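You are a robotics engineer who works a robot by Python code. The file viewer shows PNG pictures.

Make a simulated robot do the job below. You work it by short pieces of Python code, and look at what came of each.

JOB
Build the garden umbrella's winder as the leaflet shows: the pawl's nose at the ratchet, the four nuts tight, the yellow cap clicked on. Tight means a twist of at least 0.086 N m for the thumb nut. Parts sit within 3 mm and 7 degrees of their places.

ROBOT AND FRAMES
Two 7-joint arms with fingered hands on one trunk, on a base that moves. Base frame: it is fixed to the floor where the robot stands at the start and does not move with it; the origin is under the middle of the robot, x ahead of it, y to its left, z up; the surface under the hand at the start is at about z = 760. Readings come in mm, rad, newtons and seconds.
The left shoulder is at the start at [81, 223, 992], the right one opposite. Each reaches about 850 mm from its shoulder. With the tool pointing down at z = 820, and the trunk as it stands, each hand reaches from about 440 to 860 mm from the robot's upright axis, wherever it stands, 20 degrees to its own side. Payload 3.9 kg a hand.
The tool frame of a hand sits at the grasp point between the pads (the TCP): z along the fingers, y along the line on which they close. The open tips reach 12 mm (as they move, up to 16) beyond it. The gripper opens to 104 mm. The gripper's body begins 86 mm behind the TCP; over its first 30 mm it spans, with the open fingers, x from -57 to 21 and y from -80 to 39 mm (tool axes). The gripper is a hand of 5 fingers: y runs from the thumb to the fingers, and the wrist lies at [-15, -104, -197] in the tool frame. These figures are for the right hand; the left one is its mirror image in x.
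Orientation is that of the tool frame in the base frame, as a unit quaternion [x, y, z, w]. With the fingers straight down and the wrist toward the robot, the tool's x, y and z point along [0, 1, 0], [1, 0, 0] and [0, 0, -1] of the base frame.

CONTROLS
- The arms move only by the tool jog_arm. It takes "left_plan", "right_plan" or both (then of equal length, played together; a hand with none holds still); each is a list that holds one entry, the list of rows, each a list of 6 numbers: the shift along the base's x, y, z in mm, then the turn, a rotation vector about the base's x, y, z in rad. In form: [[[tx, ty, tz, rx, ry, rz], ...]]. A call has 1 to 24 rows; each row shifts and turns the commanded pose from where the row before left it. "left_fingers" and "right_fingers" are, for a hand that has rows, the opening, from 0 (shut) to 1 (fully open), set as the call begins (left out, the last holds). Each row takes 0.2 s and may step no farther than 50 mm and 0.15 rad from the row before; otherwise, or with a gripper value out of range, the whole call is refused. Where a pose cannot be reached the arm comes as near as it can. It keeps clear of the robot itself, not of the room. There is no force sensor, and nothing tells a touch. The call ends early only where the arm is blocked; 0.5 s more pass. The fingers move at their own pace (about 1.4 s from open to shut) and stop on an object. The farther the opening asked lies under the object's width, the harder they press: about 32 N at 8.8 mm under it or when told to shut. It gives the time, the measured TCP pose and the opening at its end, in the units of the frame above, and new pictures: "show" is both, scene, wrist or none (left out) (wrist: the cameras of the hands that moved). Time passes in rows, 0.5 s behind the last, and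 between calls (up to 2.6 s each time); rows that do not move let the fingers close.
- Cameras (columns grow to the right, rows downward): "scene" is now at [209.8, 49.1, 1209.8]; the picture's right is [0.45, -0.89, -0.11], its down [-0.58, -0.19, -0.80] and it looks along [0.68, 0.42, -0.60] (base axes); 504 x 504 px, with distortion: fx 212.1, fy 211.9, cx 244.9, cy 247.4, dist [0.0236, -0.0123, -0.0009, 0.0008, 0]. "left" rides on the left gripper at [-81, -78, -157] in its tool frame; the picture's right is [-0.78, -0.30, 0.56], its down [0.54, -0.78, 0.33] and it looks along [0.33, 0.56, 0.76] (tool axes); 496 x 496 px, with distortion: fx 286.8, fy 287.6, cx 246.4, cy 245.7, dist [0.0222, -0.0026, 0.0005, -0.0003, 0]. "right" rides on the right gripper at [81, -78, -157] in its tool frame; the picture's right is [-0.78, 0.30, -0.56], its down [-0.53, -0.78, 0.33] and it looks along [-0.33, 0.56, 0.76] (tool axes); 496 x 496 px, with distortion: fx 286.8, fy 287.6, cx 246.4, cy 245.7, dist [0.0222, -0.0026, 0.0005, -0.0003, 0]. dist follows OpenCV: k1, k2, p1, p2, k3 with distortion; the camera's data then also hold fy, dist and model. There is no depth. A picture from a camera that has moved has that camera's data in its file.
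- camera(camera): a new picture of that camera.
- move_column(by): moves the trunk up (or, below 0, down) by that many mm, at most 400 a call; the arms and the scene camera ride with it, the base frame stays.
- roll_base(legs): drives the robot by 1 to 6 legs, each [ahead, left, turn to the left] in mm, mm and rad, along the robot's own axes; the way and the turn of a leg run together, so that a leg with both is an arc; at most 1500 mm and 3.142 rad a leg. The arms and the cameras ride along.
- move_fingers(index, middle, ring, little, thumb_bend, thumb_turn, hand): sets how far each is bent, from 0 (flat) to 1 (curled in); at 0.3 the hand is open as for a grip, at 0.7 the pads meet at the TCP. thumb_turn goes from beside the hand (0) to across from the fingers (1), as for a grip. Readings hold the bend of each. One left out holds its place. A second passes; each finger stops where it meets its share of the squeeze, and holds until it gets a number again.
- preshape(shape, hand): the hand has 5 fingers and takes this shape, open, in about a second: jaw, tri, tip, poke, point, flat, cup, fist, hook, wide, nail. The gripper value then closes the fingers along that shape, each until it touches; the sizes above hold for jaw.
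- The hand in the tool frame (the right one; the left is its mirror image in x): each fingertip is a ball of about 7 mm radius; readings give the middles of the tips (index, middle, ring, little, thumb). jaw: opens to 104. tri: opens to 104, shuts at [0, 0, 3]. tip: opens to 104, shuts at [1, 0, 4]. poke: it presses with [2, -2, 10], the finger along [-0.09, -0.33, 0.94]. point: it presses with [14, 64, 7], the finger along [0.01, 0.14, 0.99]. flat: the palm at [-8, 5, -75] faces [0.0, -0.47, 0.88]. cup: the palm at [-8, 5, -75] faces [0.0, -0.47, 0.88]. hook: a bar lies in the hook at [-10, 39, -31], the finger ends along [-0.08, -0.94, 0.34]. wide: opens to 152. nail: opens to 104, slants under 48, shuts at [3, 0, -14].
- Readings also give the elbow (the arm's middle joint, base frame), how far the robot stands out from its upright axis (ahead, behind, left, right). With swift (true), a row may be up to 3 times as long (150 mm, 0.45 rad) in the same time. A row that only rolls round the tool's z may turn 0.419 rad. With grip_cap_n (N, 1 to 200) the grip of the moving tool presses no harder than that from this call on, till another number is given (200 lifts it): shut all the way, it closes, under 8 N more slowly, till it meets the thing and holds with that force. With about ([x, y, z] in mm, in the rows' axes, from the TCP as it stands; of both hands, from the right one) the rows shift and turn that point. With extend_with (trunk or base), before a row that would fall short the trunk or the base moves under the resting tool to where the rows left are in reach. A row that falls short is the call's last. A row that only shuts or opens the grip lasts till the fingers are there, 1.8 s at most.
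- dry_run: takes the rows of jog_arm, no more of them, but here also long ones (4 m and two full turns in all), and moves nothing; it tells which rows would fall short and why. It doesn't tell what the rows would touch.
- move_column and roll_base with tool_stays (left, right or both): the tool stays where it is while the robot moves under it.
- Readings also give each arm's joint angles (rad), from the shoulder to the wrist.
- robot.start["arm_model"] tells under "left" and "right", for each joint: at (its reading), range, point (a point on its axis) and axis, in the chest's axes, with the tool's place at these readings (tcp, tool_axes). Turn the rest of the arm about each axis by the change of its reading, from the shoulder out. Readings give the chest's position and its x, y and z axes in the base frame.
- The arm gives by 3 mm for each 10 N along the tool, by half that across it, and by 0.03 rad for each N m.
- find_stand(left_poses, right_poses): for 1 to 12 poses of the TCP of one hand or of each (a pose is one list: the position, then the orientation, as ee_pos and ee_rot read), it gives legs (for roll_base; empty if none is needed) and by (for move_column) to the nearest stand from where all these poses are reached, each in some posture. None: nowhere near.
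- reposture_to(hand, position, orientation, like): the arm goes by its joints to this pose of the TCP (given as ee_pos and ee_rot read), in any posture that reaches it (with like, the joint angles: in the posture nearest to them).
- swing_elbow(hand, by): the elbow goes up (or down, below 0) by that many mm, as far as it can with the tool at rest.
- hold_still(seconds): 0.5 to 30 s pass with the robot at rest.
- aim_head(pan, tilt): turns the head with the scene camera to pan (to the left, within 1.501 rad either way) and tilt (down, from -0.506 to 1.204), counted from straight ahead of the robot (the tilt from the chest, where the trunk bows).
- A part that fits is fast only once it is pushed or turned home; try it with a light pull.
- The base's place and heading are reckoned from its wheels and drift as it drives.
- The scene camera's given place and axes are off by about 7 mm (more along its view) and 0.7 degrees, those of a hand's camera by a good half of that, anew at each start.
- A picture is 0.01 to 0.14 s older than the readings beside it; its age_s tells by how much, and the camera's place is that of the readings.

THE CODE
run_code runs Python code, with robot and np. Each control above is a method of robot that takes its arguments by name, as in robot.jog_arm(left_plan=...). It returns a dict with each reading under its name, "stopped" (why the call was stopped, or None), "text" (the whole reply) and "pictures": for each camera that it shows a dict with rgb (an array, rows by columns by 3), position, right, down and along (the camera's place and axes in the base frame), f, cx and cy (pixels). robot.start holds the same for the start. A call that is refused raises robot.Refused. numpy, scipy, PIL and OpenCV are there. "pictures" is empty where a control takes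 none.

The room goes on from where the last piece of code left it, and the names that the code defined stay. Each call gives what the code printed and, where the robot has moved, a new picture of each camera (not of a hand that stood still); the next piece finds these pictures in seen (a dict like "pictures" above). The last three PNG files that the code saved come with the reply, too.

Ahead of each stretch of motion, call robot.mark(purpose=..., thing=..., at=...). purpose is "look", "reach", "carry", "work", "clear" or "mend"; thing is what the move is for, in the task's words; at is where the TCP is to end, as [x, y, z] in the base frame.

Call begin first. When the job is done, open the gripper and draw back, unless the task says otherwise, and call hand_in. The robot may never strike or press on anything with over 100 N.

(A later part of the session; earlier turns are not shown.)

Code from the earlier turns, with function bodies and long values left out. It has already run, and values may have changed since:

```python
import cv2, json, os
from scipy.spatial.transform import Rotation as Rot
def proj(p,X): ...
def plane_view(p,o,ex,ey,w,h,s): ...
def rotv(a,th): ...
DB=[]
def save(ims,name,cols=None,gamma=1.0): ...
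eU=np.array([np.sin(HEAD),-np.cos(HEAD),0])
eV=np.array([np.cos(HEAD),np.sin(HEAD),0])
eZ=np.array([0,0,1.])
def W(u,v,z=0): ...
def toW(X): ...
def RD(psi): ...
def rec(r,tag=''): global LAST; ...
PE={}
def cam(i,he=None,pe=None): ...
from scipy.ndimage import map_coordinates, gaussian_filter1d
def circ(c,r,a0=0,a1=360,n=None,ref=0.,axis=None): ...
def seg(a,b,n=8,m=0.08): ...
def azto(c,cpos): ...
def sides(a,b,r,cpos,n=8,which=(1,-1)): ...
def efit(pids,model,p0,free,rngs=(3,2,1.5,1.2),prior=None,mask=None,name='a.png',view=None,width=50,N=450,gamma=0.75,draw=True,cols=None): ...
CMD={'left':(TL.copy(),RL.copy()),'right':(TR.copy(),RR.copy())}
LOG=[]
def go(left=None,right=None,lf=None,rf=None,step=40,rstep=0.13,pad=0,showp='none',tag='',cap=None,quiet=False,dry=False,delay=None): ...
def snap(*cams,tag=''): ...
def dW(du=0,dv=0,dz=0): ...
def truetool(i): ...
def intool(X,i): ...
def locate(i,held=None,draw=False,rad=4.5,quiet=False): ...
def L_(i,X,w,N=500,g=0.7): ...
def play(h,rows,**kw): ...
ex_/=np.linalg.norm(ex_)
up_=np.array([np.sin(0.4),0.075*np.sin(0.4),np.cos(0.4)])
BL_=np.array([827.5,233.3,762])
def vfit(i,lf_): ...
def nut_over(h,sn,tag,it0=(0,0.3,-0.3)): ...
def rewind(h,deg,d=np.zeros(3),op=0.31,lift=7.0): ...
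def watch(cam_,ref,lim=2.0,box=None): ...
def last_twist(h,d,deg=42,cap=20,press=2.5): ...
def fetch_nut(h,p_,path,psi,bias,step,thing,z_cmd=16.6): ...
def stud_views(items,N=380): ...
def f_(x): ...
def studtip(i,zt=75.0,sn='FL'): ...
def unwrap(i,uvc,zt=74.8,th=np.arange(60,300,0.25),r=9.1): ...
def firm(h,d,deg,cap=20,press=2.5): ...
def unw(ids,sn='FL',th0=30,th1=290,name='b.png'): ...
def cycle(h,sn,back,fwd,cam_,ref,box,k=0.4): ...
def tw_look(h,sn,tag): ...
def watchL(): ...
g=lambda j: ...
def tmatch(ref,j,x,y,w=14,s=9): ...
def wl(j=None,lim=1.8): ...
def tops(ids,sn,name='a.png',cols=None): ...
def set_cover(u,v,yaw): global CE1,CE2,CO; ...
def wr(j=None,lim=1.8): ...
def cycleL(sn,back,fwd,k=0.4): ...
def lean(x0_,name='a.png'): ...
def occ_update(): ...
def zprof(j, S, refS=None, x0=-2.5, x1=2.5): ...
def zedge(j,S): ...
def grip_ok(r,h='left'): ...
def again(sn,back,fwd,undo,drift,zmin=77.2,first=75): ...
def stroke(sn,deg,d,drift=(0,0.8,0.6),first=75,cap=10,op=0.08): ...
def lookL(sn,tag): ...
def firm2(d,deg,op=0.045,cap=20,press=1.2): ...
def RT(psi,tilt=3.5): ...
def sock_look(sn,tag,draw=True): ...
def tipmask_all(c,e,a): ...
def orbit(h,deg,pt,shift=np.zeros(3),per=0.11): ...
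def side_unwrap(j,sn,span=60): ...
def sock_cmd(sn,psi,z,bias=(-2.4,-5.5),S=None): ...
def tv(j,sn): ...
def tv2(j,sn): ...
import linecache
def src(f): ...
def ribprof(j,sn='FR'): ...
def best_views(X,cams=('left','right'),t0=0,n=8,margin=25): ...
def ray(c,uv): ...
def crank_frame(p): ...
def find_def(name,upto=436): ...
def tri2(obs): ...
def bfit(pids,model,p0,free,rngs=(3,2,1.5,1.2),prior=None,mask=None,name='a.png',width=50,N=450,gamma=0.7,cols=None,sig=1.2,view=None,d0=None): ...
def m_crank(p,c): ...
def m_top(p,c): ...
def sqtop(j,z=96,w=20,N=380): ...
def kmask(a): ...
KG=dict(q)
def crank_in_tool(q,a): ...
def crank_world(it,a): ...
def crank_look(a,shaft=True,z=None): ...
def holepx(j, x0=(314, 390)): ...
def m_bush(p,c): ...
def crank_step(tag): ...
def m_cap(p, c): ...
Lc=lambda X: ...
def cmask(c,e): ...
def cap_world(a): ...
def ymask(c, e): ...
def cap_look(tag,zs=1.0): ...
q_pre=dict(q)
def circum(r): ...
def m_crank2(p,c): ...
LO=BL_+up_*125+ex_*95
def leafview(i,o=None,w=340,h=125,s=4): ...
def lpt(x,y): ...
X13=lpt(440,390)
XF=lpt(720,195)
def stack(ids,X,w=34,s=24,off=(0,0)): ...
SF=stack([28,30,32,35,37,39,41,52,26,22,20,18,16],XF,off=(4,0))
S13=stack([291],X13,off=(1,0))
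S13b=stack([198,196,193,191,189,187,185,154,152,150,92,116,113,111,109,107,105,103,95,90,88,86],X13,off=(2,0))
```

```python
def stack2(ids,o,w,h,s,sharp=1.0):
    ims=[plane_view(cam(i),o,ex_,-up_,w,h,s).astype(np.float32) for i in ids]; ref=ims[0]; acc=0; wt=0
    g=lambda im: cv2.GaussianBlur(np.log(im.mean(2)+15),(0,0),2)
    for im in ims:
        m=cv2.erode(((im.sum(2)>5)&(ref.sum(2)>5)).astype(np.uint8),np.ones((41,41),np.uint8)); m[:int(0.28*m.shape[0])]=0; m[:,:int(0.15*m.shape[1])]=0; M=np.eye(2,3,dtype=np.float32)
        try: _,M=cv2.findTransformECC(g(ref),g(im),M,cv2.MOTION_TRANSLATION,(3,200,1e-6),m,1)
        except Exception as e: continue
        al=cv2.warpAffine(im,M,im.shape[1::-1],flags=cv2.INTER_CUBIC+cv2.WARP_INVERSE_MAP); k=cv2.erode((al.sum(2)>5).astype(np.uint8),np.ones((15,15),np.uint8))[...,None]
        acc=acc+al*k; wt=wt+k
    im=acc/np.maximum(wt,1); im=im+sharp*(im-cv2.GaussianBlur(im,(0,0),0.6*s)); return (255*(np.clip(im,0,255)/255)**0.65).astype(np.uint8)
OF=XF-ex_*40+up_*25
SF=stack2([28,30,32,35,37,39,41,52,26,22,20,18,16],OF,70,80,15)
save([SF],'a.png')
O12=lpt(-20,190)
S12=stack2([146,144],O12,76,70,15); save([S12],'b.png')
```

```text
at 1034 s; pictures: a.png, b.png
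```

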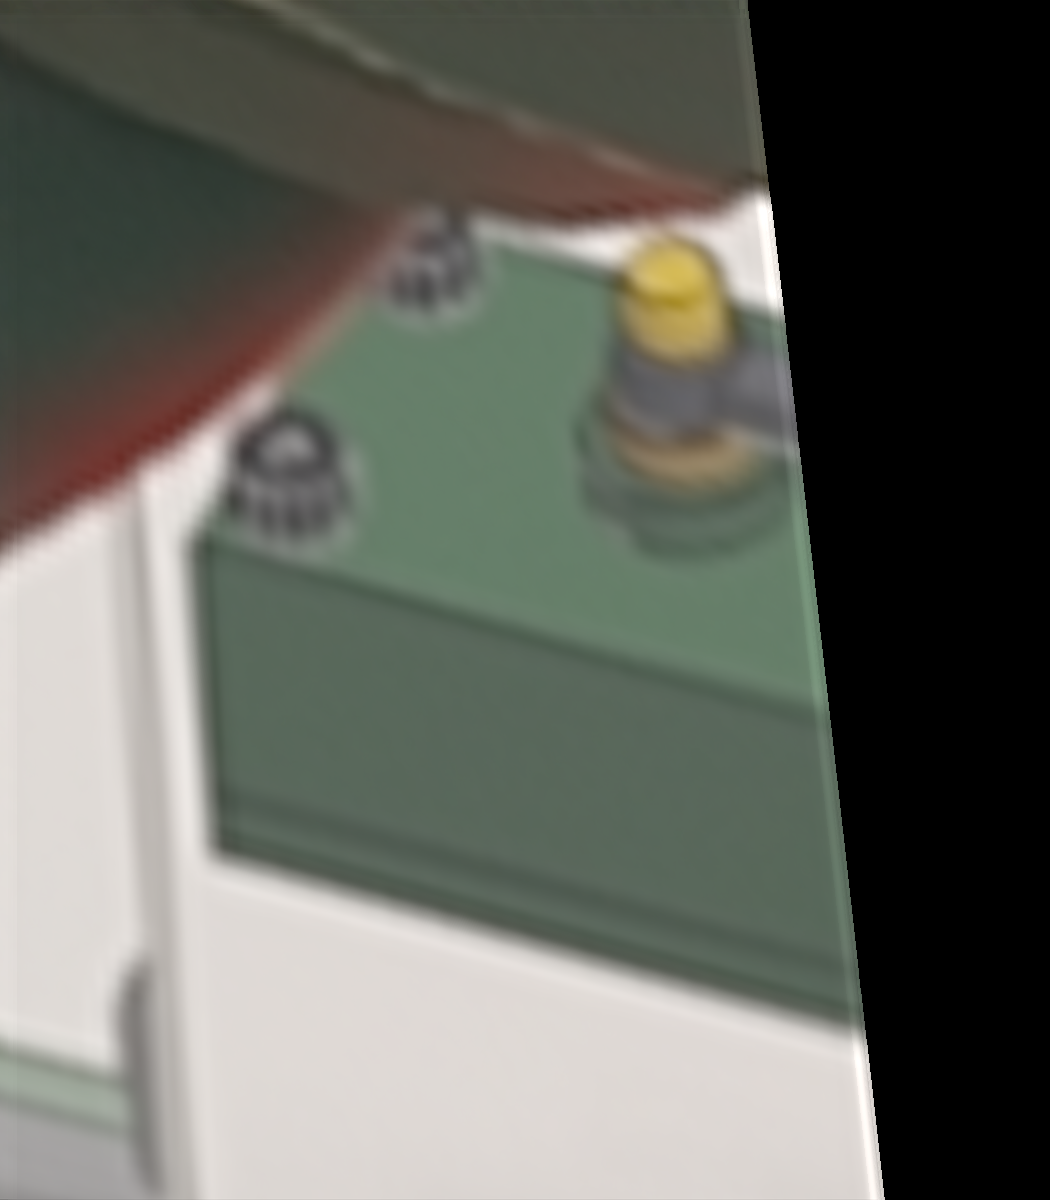

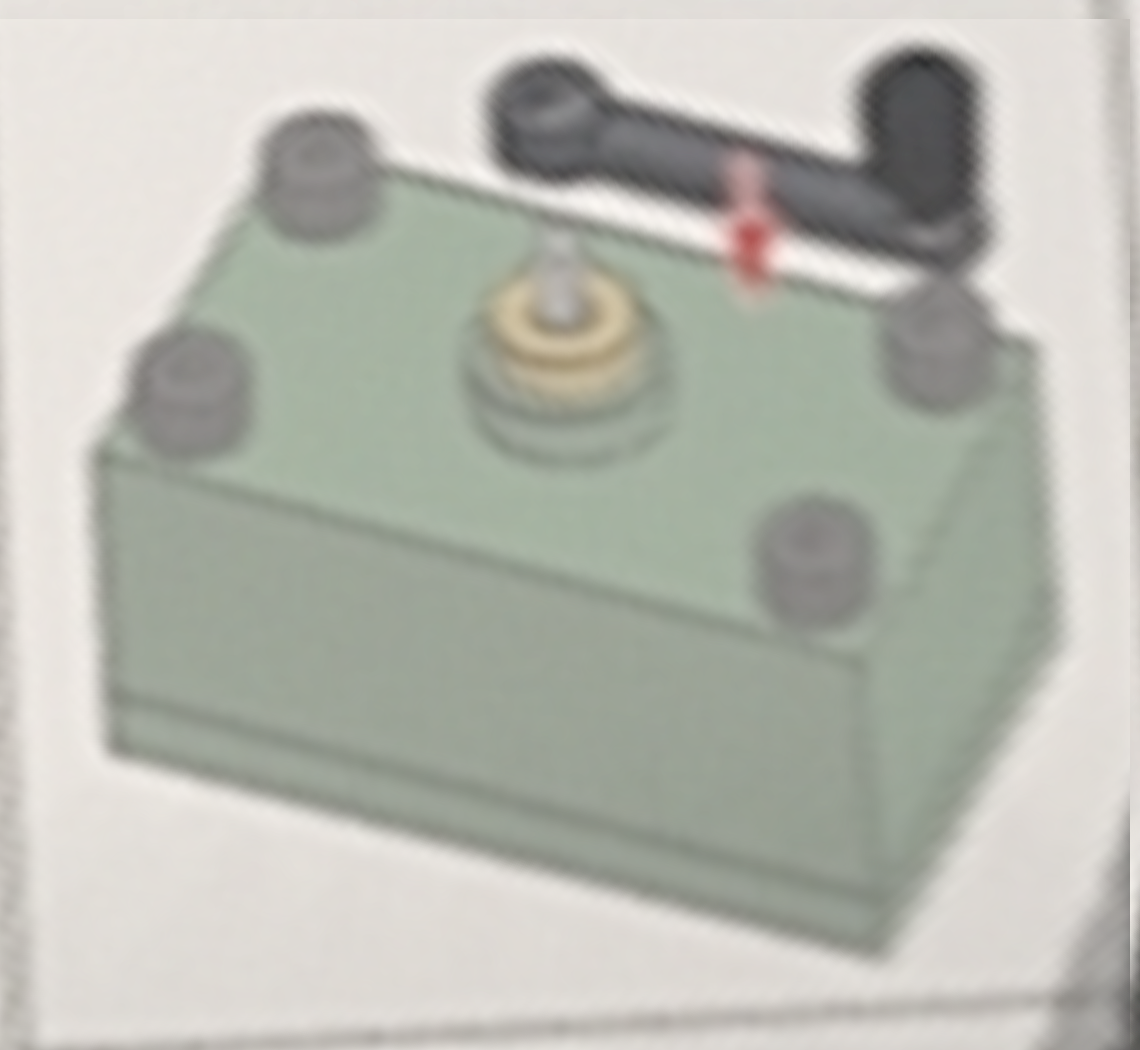

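```python
r=play('left',[list(dW(0.2,0.9,-5.5)/4)+[0,0,0]]*4)
def cap_height(tag):
    a,b=snap('left','right',tag=tag); locate(a,quiet=True); locate(b,quiet=True); PE[b]=0.5*(PE[b]+PE[630]); wr(b,lim=4)
    q,vs=efit([a,b],m_cap,dict(q_pre,v=-10,z=95),['u','v','z'],mask=ymask,width=50,N=600,view=W(0.6,-9.5,100),name=None,rngs=(2,1.5,1.2,1.0),prior={'u':(0.5,0.7)})
    print('true',toW(truetool(a)[0]).round(1))
    save([vs[0]['rgb'],vs[1]['rgb'],L_(b,W(30,-9.5,95),70,600,0.6)['rgb'],L_(643,W(30,-9.5,95),70,600,0.6)['rgb']],'a.png',2); return a,b,q
a,b,q=cap_height('cap pressed 2')
```

```text
left t 1034.9 psi -15.0 err [-1.  -5.2 11.7] rot [ -9. -11.  -7.] tips [[-4.7, -1.2, -0.9], [10.7, 2.2, -0.1], [-0.6, -11.4, 4.2]] None
pic 644 left cap pressed 2
pic 645 right cap pressed 2
  winder px [0.   0.25] [-0.5  0.5] [0.25 0.  ] ref [0.   1.25]
u=0.32(0.20) v=-10.60(0.12) z=95.62(0.13) | med res px 0.11
true [  3.9 -10.1 114.7]
at 1035 s; pictures: scene, a.png
```

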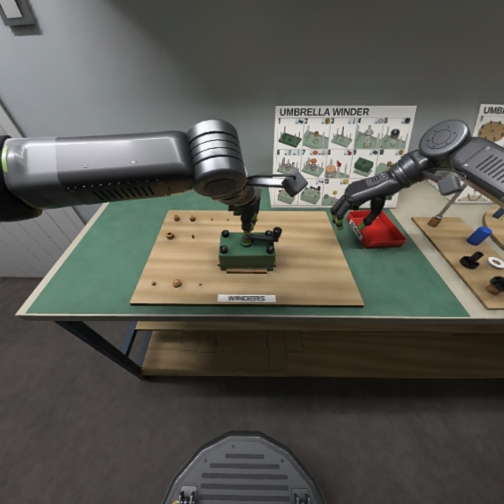

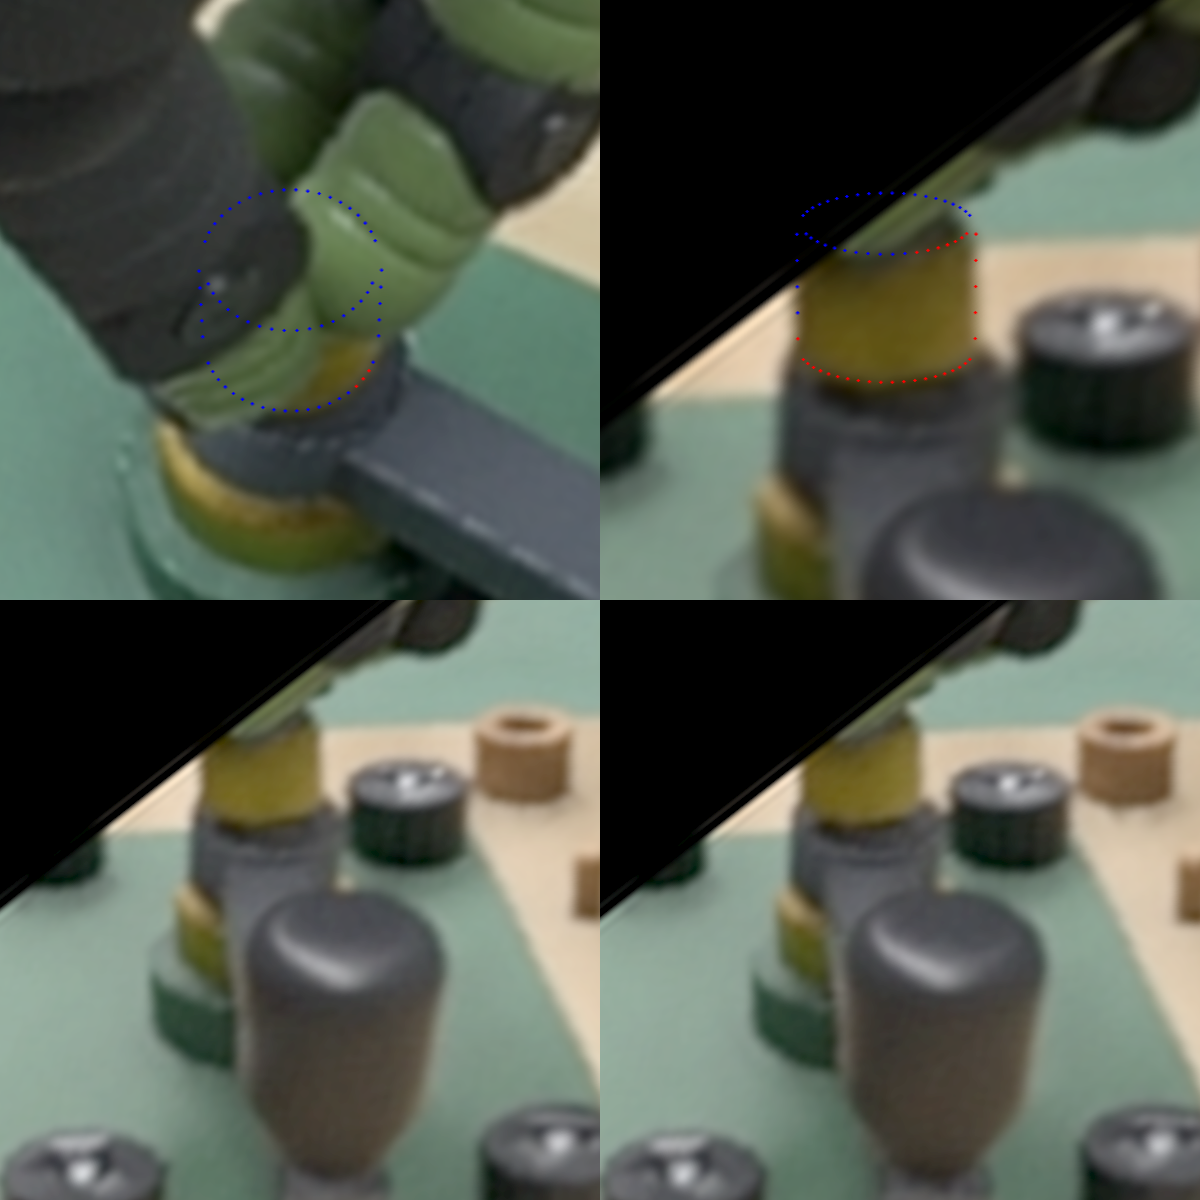

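```python
c633=[c for h,c,r_ in LOG if h=='left' and abs(r_['t']-1026.6)<0.05][0][0]; print(toW(c633).round(1),toW(CMD['left'][0]).round(1))
robot.mark(purpose='work',thing='yellow cap (light pull)',at=[float(x) for x in W(2,-9.4,110)])
r=play('left',[list(dW(1.0,0.4,18.0)/3)+[0,0,0]]*3)
d=c633+dW(0,0,-2.0)-CMD['left'][0]
r=play('left',[[0]*6]*2+[list(d/3)+[0,0,0]]*3,left_fingers=0.27)
a,b=snap('left','right',tag='cap between 2'); locate(a); locate(b,quiet=True); PE[b]=0.5*(PE[b]+PE[630])
q,vs=efit([a,b],m_cap,dict(q_pre),['u','v','z','tu','tv'],mask=ymask,width=50,N=600,view=W(0.6,-9.5,100),name=None,rngs=(2,1.5,1.2,1.0))
print('cap top in tool',intool(W(q['u'],q['v'],q['z']+11.15),a).round(1),'true',toW(truetool(a)[0]).round(1))
save([vs[0]['rgb'],vs[1]['rgb'],L_(b,W(30,-9.5,95),70,600,0.6)['rgb']],'a.png'); b_0=b; a_0=a
```

```text
[  7.2  -5.7 114.3] [  7.3  -6.5 103.8]
left t 1036.0 psi -15.0 err [-1.3 -7.5 -5.4] rot [ 0.  3. -8.] tips [[-5.1, -0.2, 0.7], [10.4, 3.0, 0.6], [0.4, -10.4, 3.0]] None
left t 1038.0 psi -15.0 err [-2.6 -5.2 -3.3] rot [-1.  7. -7.] tips [[-8.7, 20.7, 4.4], [9.1, 20.8, 3.7], [-0.5, -21.8, 3.8]] None
pic 646 left cap between 2
pic 647 right cap between 2
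locate 646 left [ 0.6  3.2 -0.8  0.8 -1.3 -3.6] n 128 score 0.66 med px 0.10
u=0.53(0.12) v=-9.83(0.15) z=95.66(0.09) tu=0.07(0.66) tv=0.32(0.59) | med res px 0.11
cap top in tool [ 0.9 -0.3  1.4] true [  1.5  -9.8 108.2]
at 1038 s; pictures: scene, left, a.png
```

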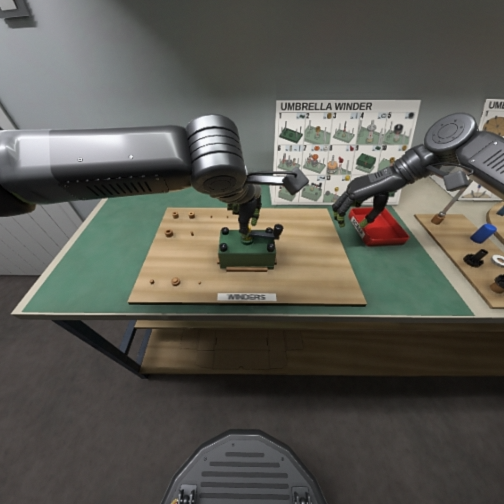

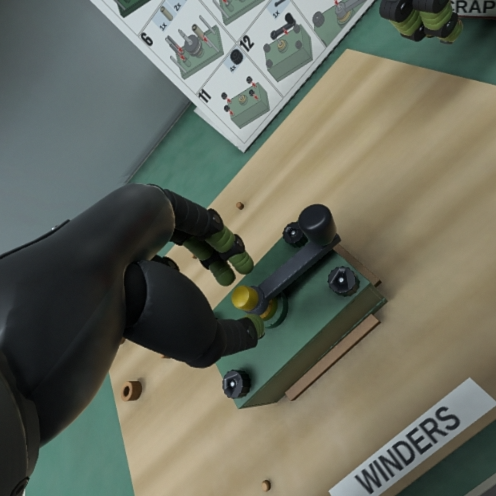

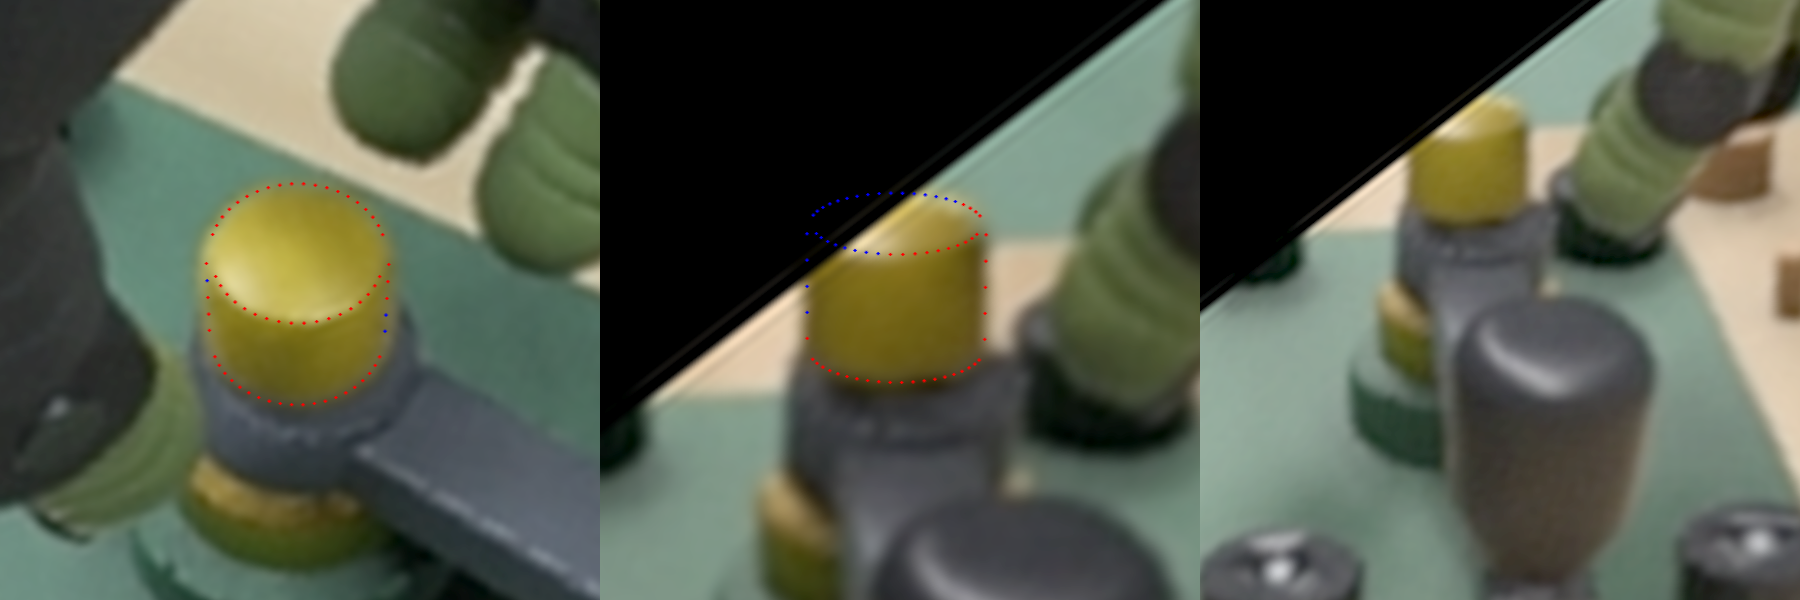

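```python
r=play('left',[list(dW(0,0,-0.8))+[0,0,0]]+[[0]*6]*5,left_fingers=0.0,grip_cap_n=5); print(r['left_gripper_width'])
a1,b1=snap('left','right',tag='cap pinched'); locate(a1,quiet=True); PE[b1]=PE[b_0].copy()
r=play('left',[list(dW(0,0,3.5)/3)+[0,0,0]]*3)
a2,b2=snap('left','right',tag='cap pulled'); locate(a2,quiet=True); PE[b2]=PE[b_0].copy()
for a_,b_ in ((a1,b1),(a2,b2)):
    q,vs=efit([a_,b_],m_cap,dict(q_pre,z=96),['u','v','z'],mask=ymask,draw=False,rngs=(3,2,1.5,1.2,1.0))
    print('cap top in tool',intool(W(q['u'],q['v'],q['z']+11.15),a_).round(1),'true',toW(truetool(a_)[0]).round(1)); wr(b_,lim=9)
save([L_(j,W(20,-9.5,85),80,600,0.6)['rgb'] for j in (b_0,b1,b2)]+[L_(j,W(0.6,-9.5,98),50,600,0.6)['rgb'] for j in (a_0,a1,a2)],'a.png',3)
```

```text
left t 1040.4 psi -15.0 err [-5.2 -5.8 -4.2] rot [-1.  7. -7.] tips [[-8.6, 11.5, 3.8], [8.5, 12.3, 3.9], [0.1, -11.7, 3.1]] None
8.3
pic 648 left cap pinched
pic 649 right cap pinched
left t 1041.3 psi -15.0 err [-4.2 -5.8 -3.1] rot [  0.   6. -10.] tips [[-8.6, 11.5, 3.8], [7.9, 11.4, 4.0], [0.1, -11.7, 3.1]] None
pic 650 left cap pulled
pic 651 right cap pulled
u=1.26(0.11) v=-8.73(0.12) z=96.47(0.16) | med res px 0.13
cap top in tool [ 0.4  1.  -0.8] true [  1.4  -9.8 106.9]
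  winder px [-0.25  0.  ] [-1.    0.25] [-0.25 -0.25] ref [-0.25  0.75]
u=1.24(0.09) v=-9.06(0.13) z=99.83(0.16) | med res px 0.08
cap top in tool [ 0.5  0.9 -0.2] true [  1.5 -10.  110.8]
  winder px [-0.25  0.  ] [-1.    0.25] [-0.25 -0.5 ] ref [-0.25  0.75]
at 1041 s; pictures: scene, left, a.png
```

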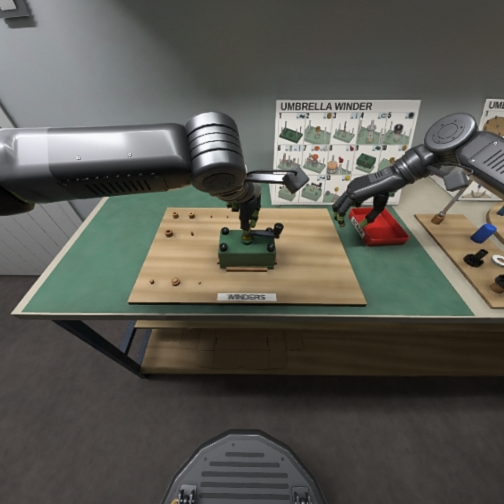

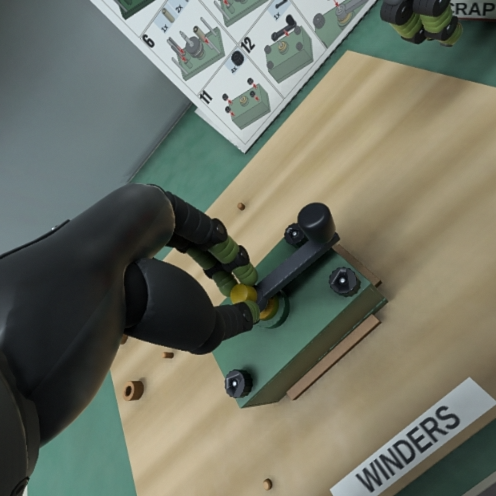

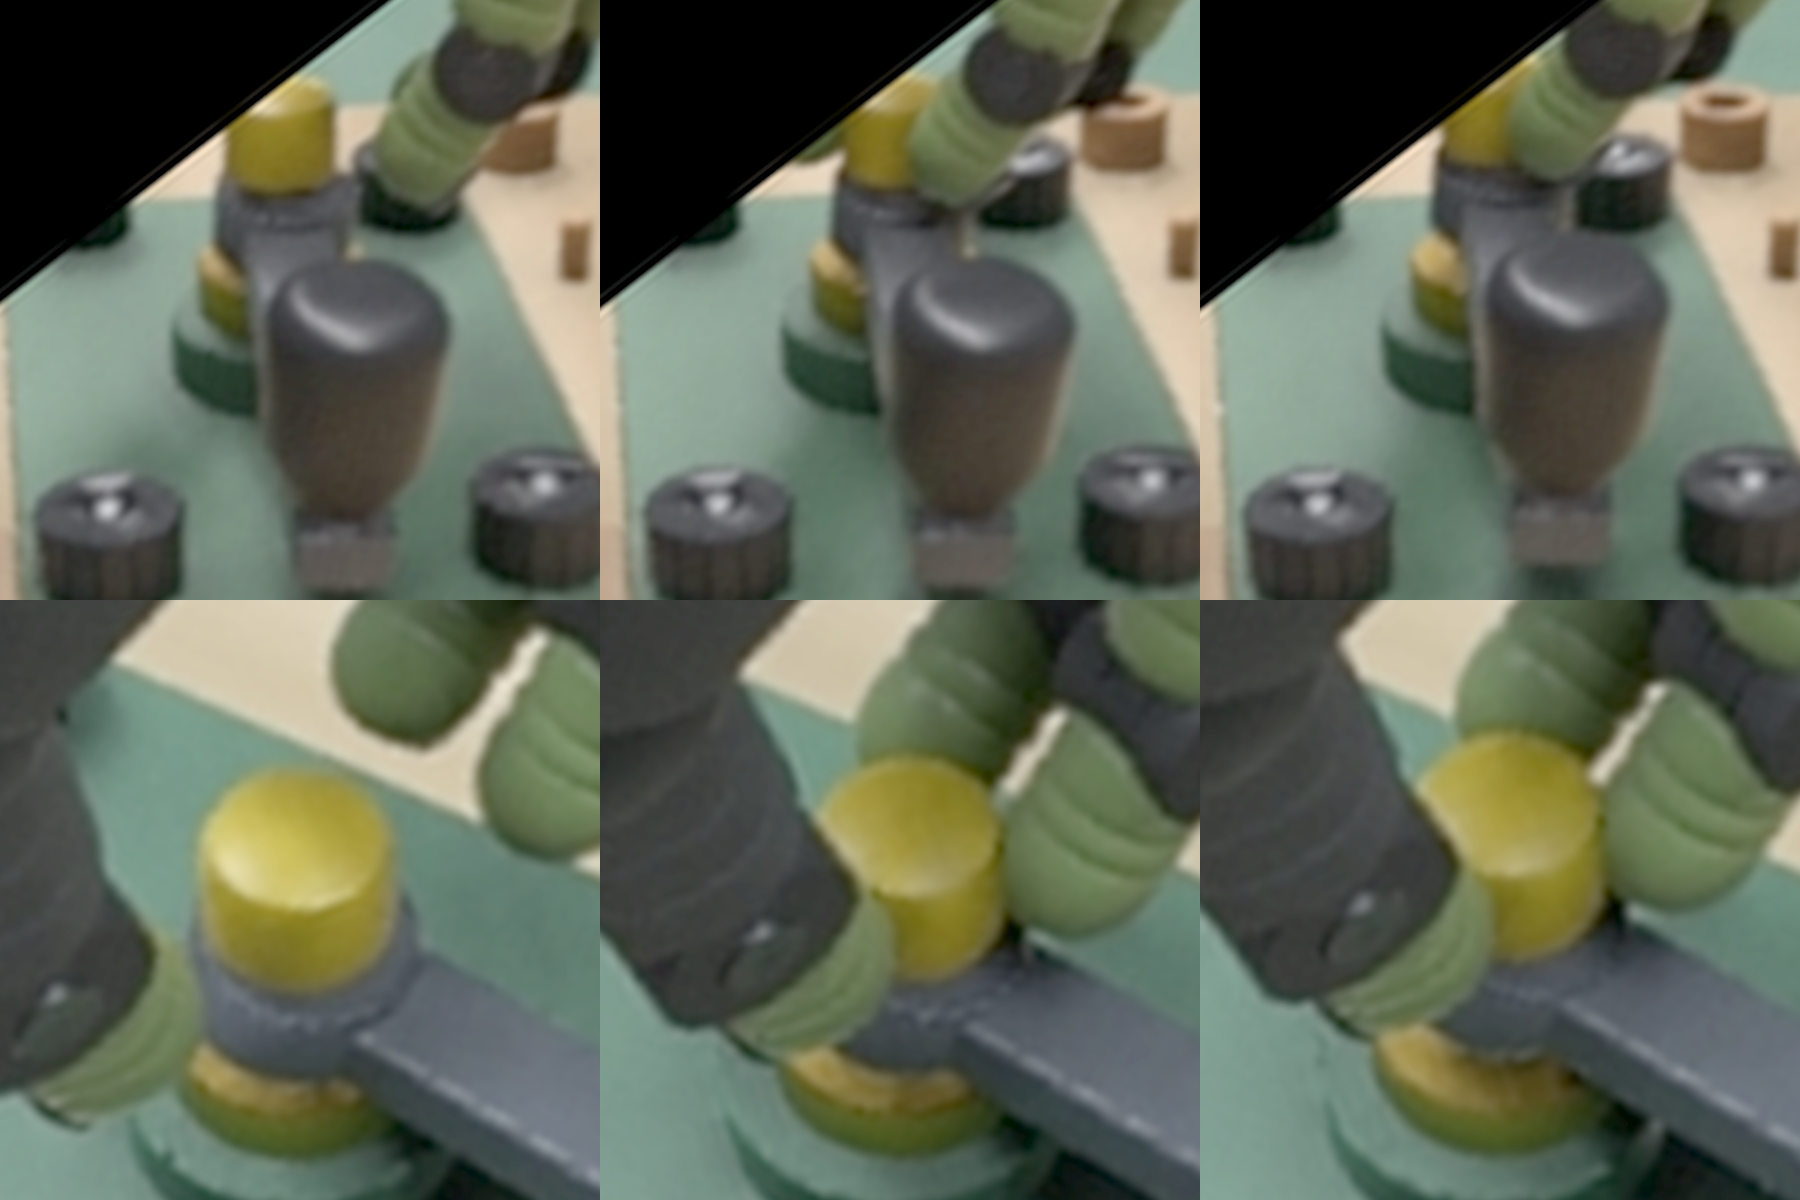

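```python
print(LAST['t'], toW(CMD['left'][0]).round(1), LAST['left_gripper_width'], len(DB))
def m_end(p,c):
    o=W(p['u'],p['v'],p['z']); R=rotv(eU,np.radians(p['roll'])); e2=R@eV; ax=R@eZ
    return [seg(o-e2*5.8,o+e2*5.8,9,0.12)]+[seg(o+sg*e2*5.8+ax*1,o+sg*e2*5.8+ax*5.5,4) for sg in (1,-1)]
vs=[]
for j,z0,v0,u0 in ((618,108.5,-9,73.3),(623,82,-10.2,75.7),(626,73.2,-10.5,74),(647,73.5,-10.5,74),(651,76.5,-10.5,74)):
    locate(j,quiet=True); print(j,PE[j].round(1),end=' ')
    q,v=efit([j],m_end,dict(u=u0,v=v0,z=z0,roll=0),['v','z','roll'],rngs=(3,2,1.5,1.2),width=36,N=380,name=None,gamma=0.5); vs+=v
save(vs,'a.png')
```

```text
1041.3 [  7.2  -5.7 115. ] 7.9 652
618 [ 0.7  2.2  0.  -0.8  2.3 -4. ] v=-7.64(0.16) z=107.40(0.13) roll=3.29(1.93) | med res px 0.07
623 [ 0.9  1.5 -0.2  0.3  1.8 -3.7] v=-9.11(0.36) z=80.02(0.25) roll=2.12(4.71) | med res px 0.05
626 [ 0.7  1.7 -0.1 -0.3  2.  -4.7] v=-9.90(0.36) z=73.25(0.16) roll=1.78(4.24) | med res px 0.04
647 [ 1.2  2.5 -1.  -0.   3.  -5.1] v=-11.09(0.30) z=73.23(0.16) roll=-3.97(3.61) | med res px 0.09
651 [ 0.2  1.9 -0.8 -0.7  2.7 -4.3] v=-9.79(0.28) z=76.25(0.14) roll=-5.22(3.41) | med res px 0.05
at 1041 s; pictures: a.png
```

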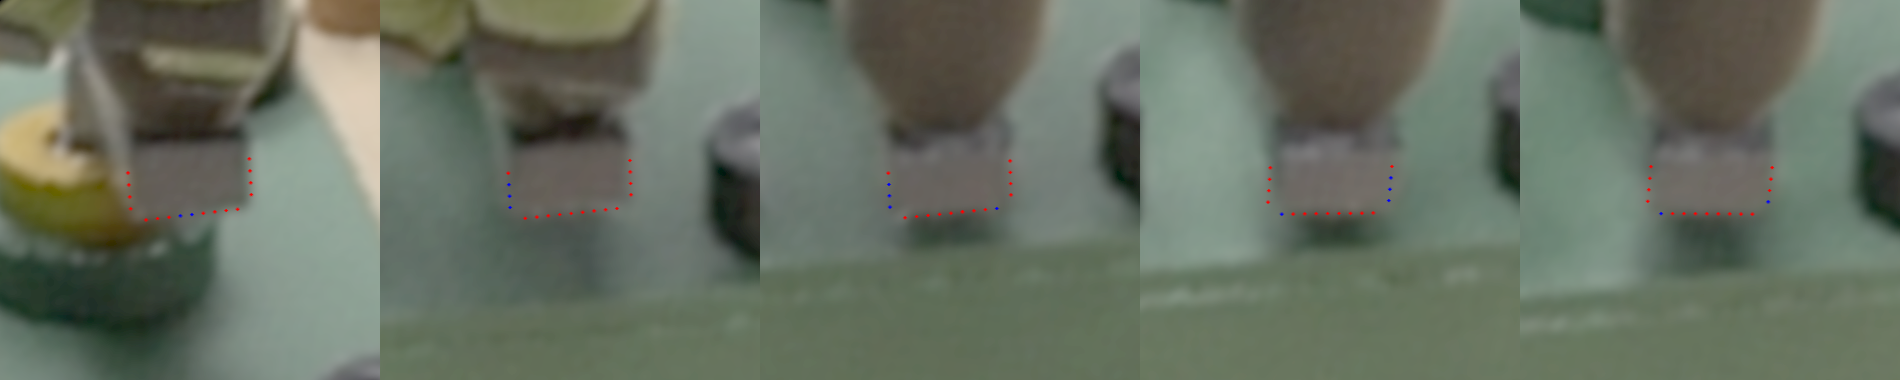

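```python
def m_knob(p,c):
    # knob and arm end, as seen from the right; (u,v,z): middle of the arm's underside below the knob
    o=W(p['u'],p['v'],p['z']); R=rotv(eV,np.radians(-p['pitch']))@rotv(eU,np.radians(p['roll'])); e1,e2,ax=R@eU,R@eV,R@eZ; cp_=c['position']; ak=azto(o,cp_)
    d=cp_-o; el=np.arcsin(d@ax/np.linalg.norm(d)); rf=3.5; E=o+e1*8.1
    L=[circ(o+ax*(36.2-rf+rf*np.cos(el)*0.8),p['rk']-rf+rf*min(1,np.sin(el)+0.1),130,230,ref=ak,n=10,axis=ax)]+sides(o+ax*19,o+ax*31.5,p['rk'],cp_,10)
    L+=[seg(E-e2*p['w']/2,E+e2*p['w']/2,7,0.15)]+[seg(E+sg*e2*p['w']/2+ax*1,E+sg*e2*p['w']/2+ax*6,6) for sg in (1,-1)]
    return L
vs=[]
for j in (626,630,632,634,636,638,643,645,647,649,651):
    if j in (630,632,634,636,638,643,645,649): locate(j,quiet=True)
    print(j,'t',DB[j]['read']['t'],end=' ')
    q,v=efit([j],m_knob,dict(u=66.5,v=-10.3,z=74.3+(3 if j==651 else 0),pitch=-7,roll=-2,rk=10.1,w=11.6),['v','z','roll','rk','w'],rngs=(2.5,2,1.5,1.2),width=48,N=400,name=None,gamma=0.55); vs+=v
save([vs[k] for k in (0,1,4,5,6,8,9,10)],'a.png',4)
```

```text
626 t 1013.4 v=-12.05(0.47) z=73.95(0.13) roll=-4.11(1.15) rk=10.13(0.09) w=15.03(0.99) | med res px 0.11
630 t 1025.0 v=-11.88(0.42) z=74.19(0.11) roll=-4.29(1.00) rk=10.04(0.07) w=9.33(0.87) | med res px 0.10
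632 t 1025.7 v=-11.93(0.41) z=74.34(0.12) roll=-4.50(0.99) rk=10.07(0.07) w=9.29(0.89) | med res px 0.08
634 t 1026.6 v=-10.66(0.22) z=74.17(0.11) roll=-1.80(0.61) rk=10.04(0.14) w=11.41(0.38) | med res px 0.13
636 t 1027.5 v=-12.07(0.43) z=74.17(0.12) roll=-5.01(1.05) rk=10.05(0.08) w=8.89(0.81) | med res px 0.09
638 t 1030.9 v=-12.37(0.17) z=74.34(0.13) roll=-7.90(0.35) rk=10.19(0.09) w=-799.86(0.00) | med res px 0.11
643 t 1033.8 v=-12.90(0.46) z=75.32(0.13) roll=-6.39(1.07) rk=10.07(0.08) w=13.65(1.11) | med res px 0.11
645 t 1034.9 v=-12.70(0.46) z=75.11(0.14) roll=-5.88(1.08) rk=10.09(0.07) w=12.83(1.12) | med res px 0.12
647 t 1038.0 v=-12.40(0.52) z=74.65(0.14) roll=-7.84(1.21) rk=10.04(0.09) w=9.99(0.95) | med res px 0.11
649 t 1040.4 v=-4.90(0.16) z=74.18(0.20) roll=7.30(0.51) rk=10.33(0.12) w=19.47(0.27) | med res px 0.15
651 t 1041.3 v=-9.89(0.23) z=77.51(0.13) roll=-3.29(0.60) rk=10.65(0.12) w=12.07(0.38) | med res px 0.19
at 1041 s; pictures: a.png
```

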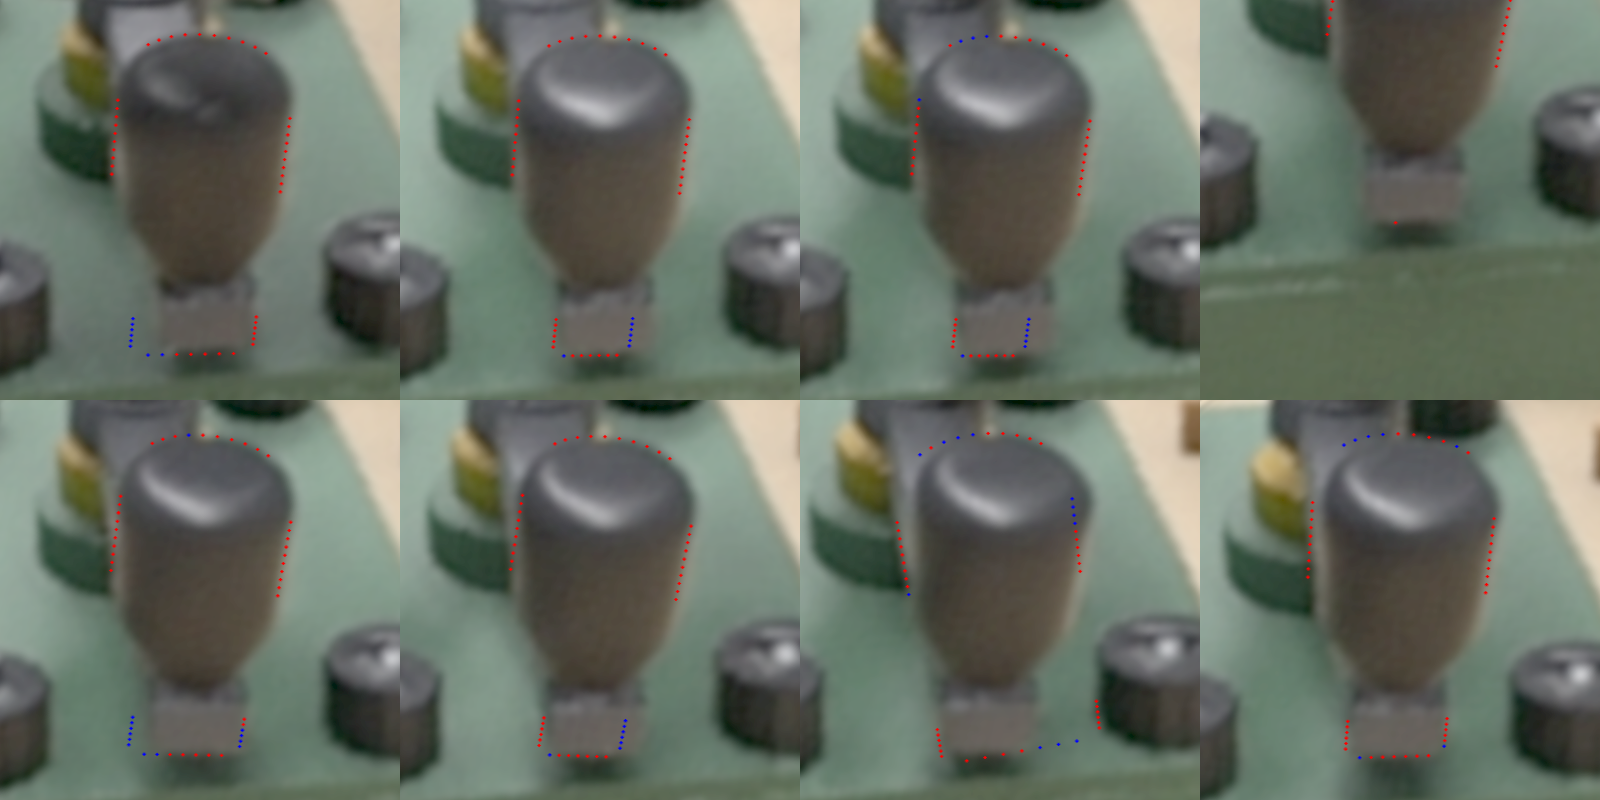

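```python
def edge_v(j,u,z,v0,v1):
    c=cam(j); vv=np.linspace(v0,v1,161); im=c['rgb'].astype(float); g=(im[...,1]-im[...,0]); pr=0
    for dz in (-1,0,1):
        uv=proj(c,np.array([W(u,x,z+dz) for x in vv])); pr=pr+map_coordinates(g,[uv[:,1],uv[:,0]],order=3)/3
    lo,hi=pr[:25].mean(),pr[-25:].mean(); k=np.where(np.diff(np.sign(pr-(lo+hi)/2)))[0]; return vv[k[len(k)//2]] if len(k) else np.nan
def knob_roll(j,dz=0,ue=75.0):
    l=edge_v(j,ue,77.5+dz,-10.3,-21); r_=edge_v(j,ue,77.5+dz,-10.3,0.5); kr=edge_v(j,70.3,101+dz,-4,6.5)
    ve=(l+r_)/2; w=r_-l; vk=kr-10.1-(w-11.6)/2
    print(j,'t',DB[j]['read']['t'],'end v %.2f w %.1f knob v %.2f roll %.1f'%(ve,w,vk,-np.degrees(np.arctan2(vk-ve,23.5))))
for j in (626,630,632,634,636,638,641,643,645,647,649): knob_roll(j)
knob_roll(651,3)
ims=[]
for j in (626,630,638,647,651):
    im=(255*(plane_view(cam(j),W(72,-28,118),eV,-eZ,36,50,10)/255.)**0.55).astype(np.uint8).copy(); cv2.line(im,(177,0),(177,500),(255,0,0),1); ims.append(im)
save(ims,'a.png')
```

```text
626 t 1013.4 end v -10.24 w 12.4 knob v -9.59 roll -1.6
630 t 1025.0 end v -10.00 w 12.4 knob v -9.43 roll -1.4
632 t 1025.7 end v -10.00 w 12.4 knob v -9.43 roll -1.4
634 t 1026.6 end v -9.93 w 12.5 knob v -9.30 roll -1.5
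636 t 1027.5 end v -9.90 w 12.2 knob v -9.20 roll -1.7
638 t 1030.9 end v -10.34 w 12.8 knob v -8.19 roll -5.2
641 t 1031.9 end v -10.61 w 12.6 knob v -8.38 roll -5.4
643 t 1033.8 end v -11.25 w 12.3 knob v -9.46 roll -4.4
645 t 1034.9 end v -11.28 w 12.4 knob v -9.36 roll -4.7
647 t 1038.0 end v -10.47 w 12.2 knob v -8.11 roll -5.7
649 t 1040.4 end v -9.26 w 12.5 knob v -6.28 roll -7.2
651 t 1041.3 end v -9.67 w 12.5 knob v -7.07 roll -6.3
at 1041 s; pictures: a.png
```

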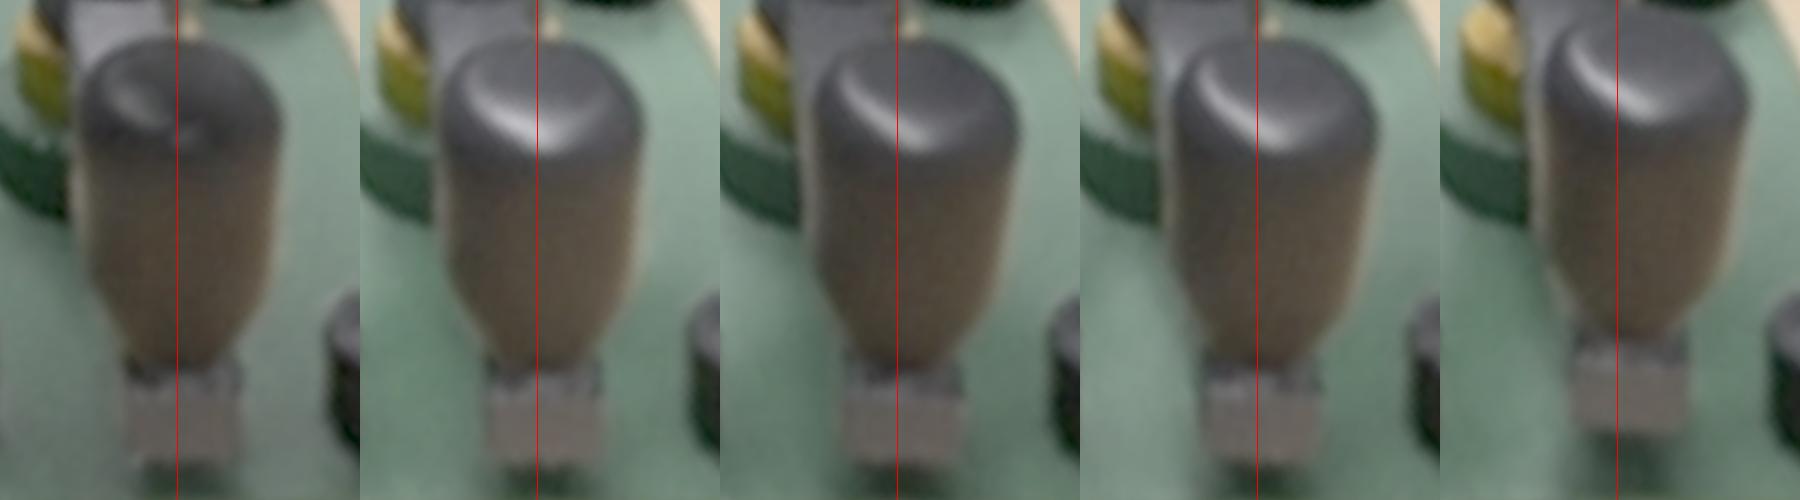

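```python
robot.mark(purpose='work',thing='yellow cap',at=[float(x) for x in W(1.5,-9.8,106.5)])
r=play('left',[list(dW(-0.3,-0.3,-4.6)/3)+[0,0,0]]*3)
a,b=snap('left','right',tag='cap set down'); locate(a,quiet=True); locate(b,quiet=True)
q,vs=efit([a,b],m_cap,dict(q_pre,z=95.6),['u','v','z'],mask=ymask,draw=False,rngs=(3,2,1.5,1.2,1.0)); print('true',toW(truetool(a)[0]).round(1)); wr(b,lim=3); knob_roll(b)
save([L_(j,W(20,-9.5,85),80,600,0.6)['rgb'] for j in (647,b)]+[L_(a,W(0.6,-9.5,98),50,600,0.6)['rgb']],'a.png',3)
```

```text
left t 1042.2 psi -15.0 err [-3.  -4.7 -3. ] rot [ 0.  6. -4.] tips [[-8.6, 11.5, 3.8], [7.9, 11.4, 4.0], [0.1, -11.7, 3.1]] None
pic 652 left cap set down
pic 653 right cap set down
u=1.36(0.09) v=-8.90(0.12) z=95.94(0.16) | med res px 0.10
true [  1.7 -10.3 106.7]
  winder px [-0.25  0.  ] [-1.  0.] [-0.25 -0.5 ] ref [-0.25  0.75]
653 t 1042.2 end v -9.83 w 12.3 knob v -7.03 roll -6.8
at 1042 s; pictures: scene, left, a.png
```

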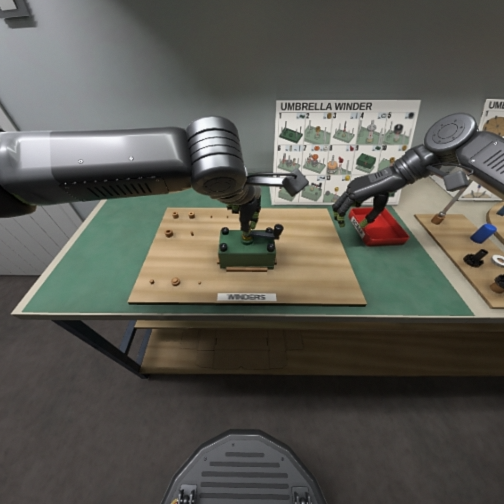

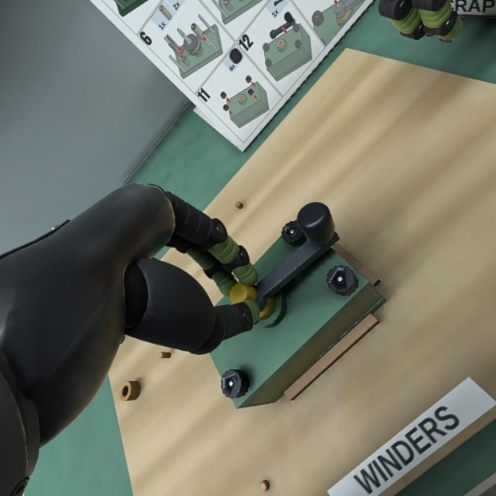

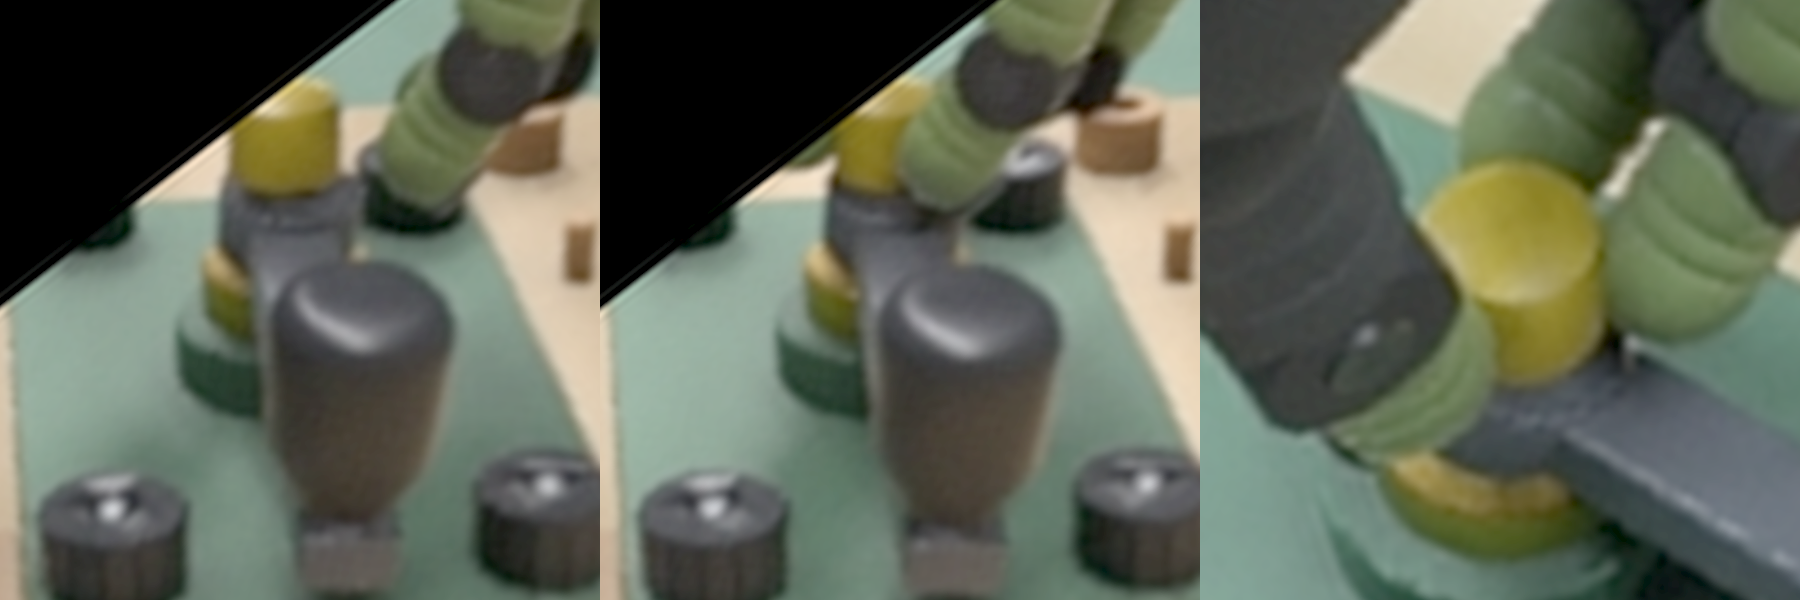

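```python
n_=eZ+np.tan(np.radians(7))*eU+np.tan(np.radians(6))*eV; n_/=np.linalg.norm(n_)
Qn=Rot.align_vectors([n_],[[0,0,1]])[0].as_matrix(); Rk=Qn@RD(-40)
Tk=W(66.7,-10,74.5)+n_*27.5-Rk@np.array([2.3,-1.0,0]); print(toW(Tk).round(1))
BI=dW(-3.8,-5.0,-4.0)
robot.mark(purpose='mend',thing='crank',at=[float(x) for x in Tk])
c0=CMD['left'][0]
pts=[(c0+dW(0,0,23),None),(Tk+n_*28-BI,Rk),(Tk-BI,Rk)]
r=go(left=pts,step=[9,22,9],rstep=0.13,lf=0.37,delay={'left':2})
a,b=snap('left','right',tag='knob between 2'); locate(a); locate(b)
p0=dict(KG,u=0.3,v=-10.3,z=83.4,yaw=0,pitch=-7.5,roll=-5.5,Le=74.8)
q,vs=efit([a],m_crank2,p0,['u','v','yaw','pitch','roll'],rngs=(3,2,1.5,1.2),mask=kmask(a),width=100,N=800,gamma=0.55,name=None,prior={'u':(0.3,0.5),'v':(-10.3,0.5),'roll':(-5.5,1)})
o,e1,e2,ax=crank_frame(q); print('knob at grip height in tool',intool(o+e1*q['L']+ax*24,a).round(1),'axis in tool',(truetool(a)[1].T@ax).round(3),'true',toW(truetool(a)[0]).round(1))
save([vs[0]['rgb'],L_(b,W(40,-9.5,90),90,800,0.6)['rgb']],'a.png')
```

```text
[ 72.4  -7.9 101.4]
left t 1046.5 W [ 74.1  -8.3 102.3] psi -40.1 tilt 9.7 w 36.4 q [2.056, 0.169, -1.614, 1.37, 1.536, -1.201, 0.536] stopped None
   err(meas-cmd) uvz [-2.2 -5.4 -3.1] rot mrad [ 3.  9. -4.] tips [[-8.7, 25.9, 3.6], [8.1, 25.8, 4.1], [-0.3, -28.6, 3.2]]
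pic 654 left knob between 2
pic 655 right knob between 2
locate 654 left [ 0.6  1.9 -0.6  1.2 -1.7 -3.9] n 97 score 0.68 med px 0.11
locate 655 right [ 0.2  2.4 -0.6 -1.6  2.4 -3.8] n 117 score 0.60 med px 0.20
u=3.05(0.45) v=-10.15(0.56) yaw=-1.46(0.64) pitch=-5.09(0.65) roll=-2.73(0.61) | med res px 0.20
knob at grip height in tool [-1.7 -2.9  0.8] axis in tool [-0.013 -0.074 -0.997] true [ 72.2  -7.4 101.7]
at 1047 s; pictures: scene, left, a.png
```

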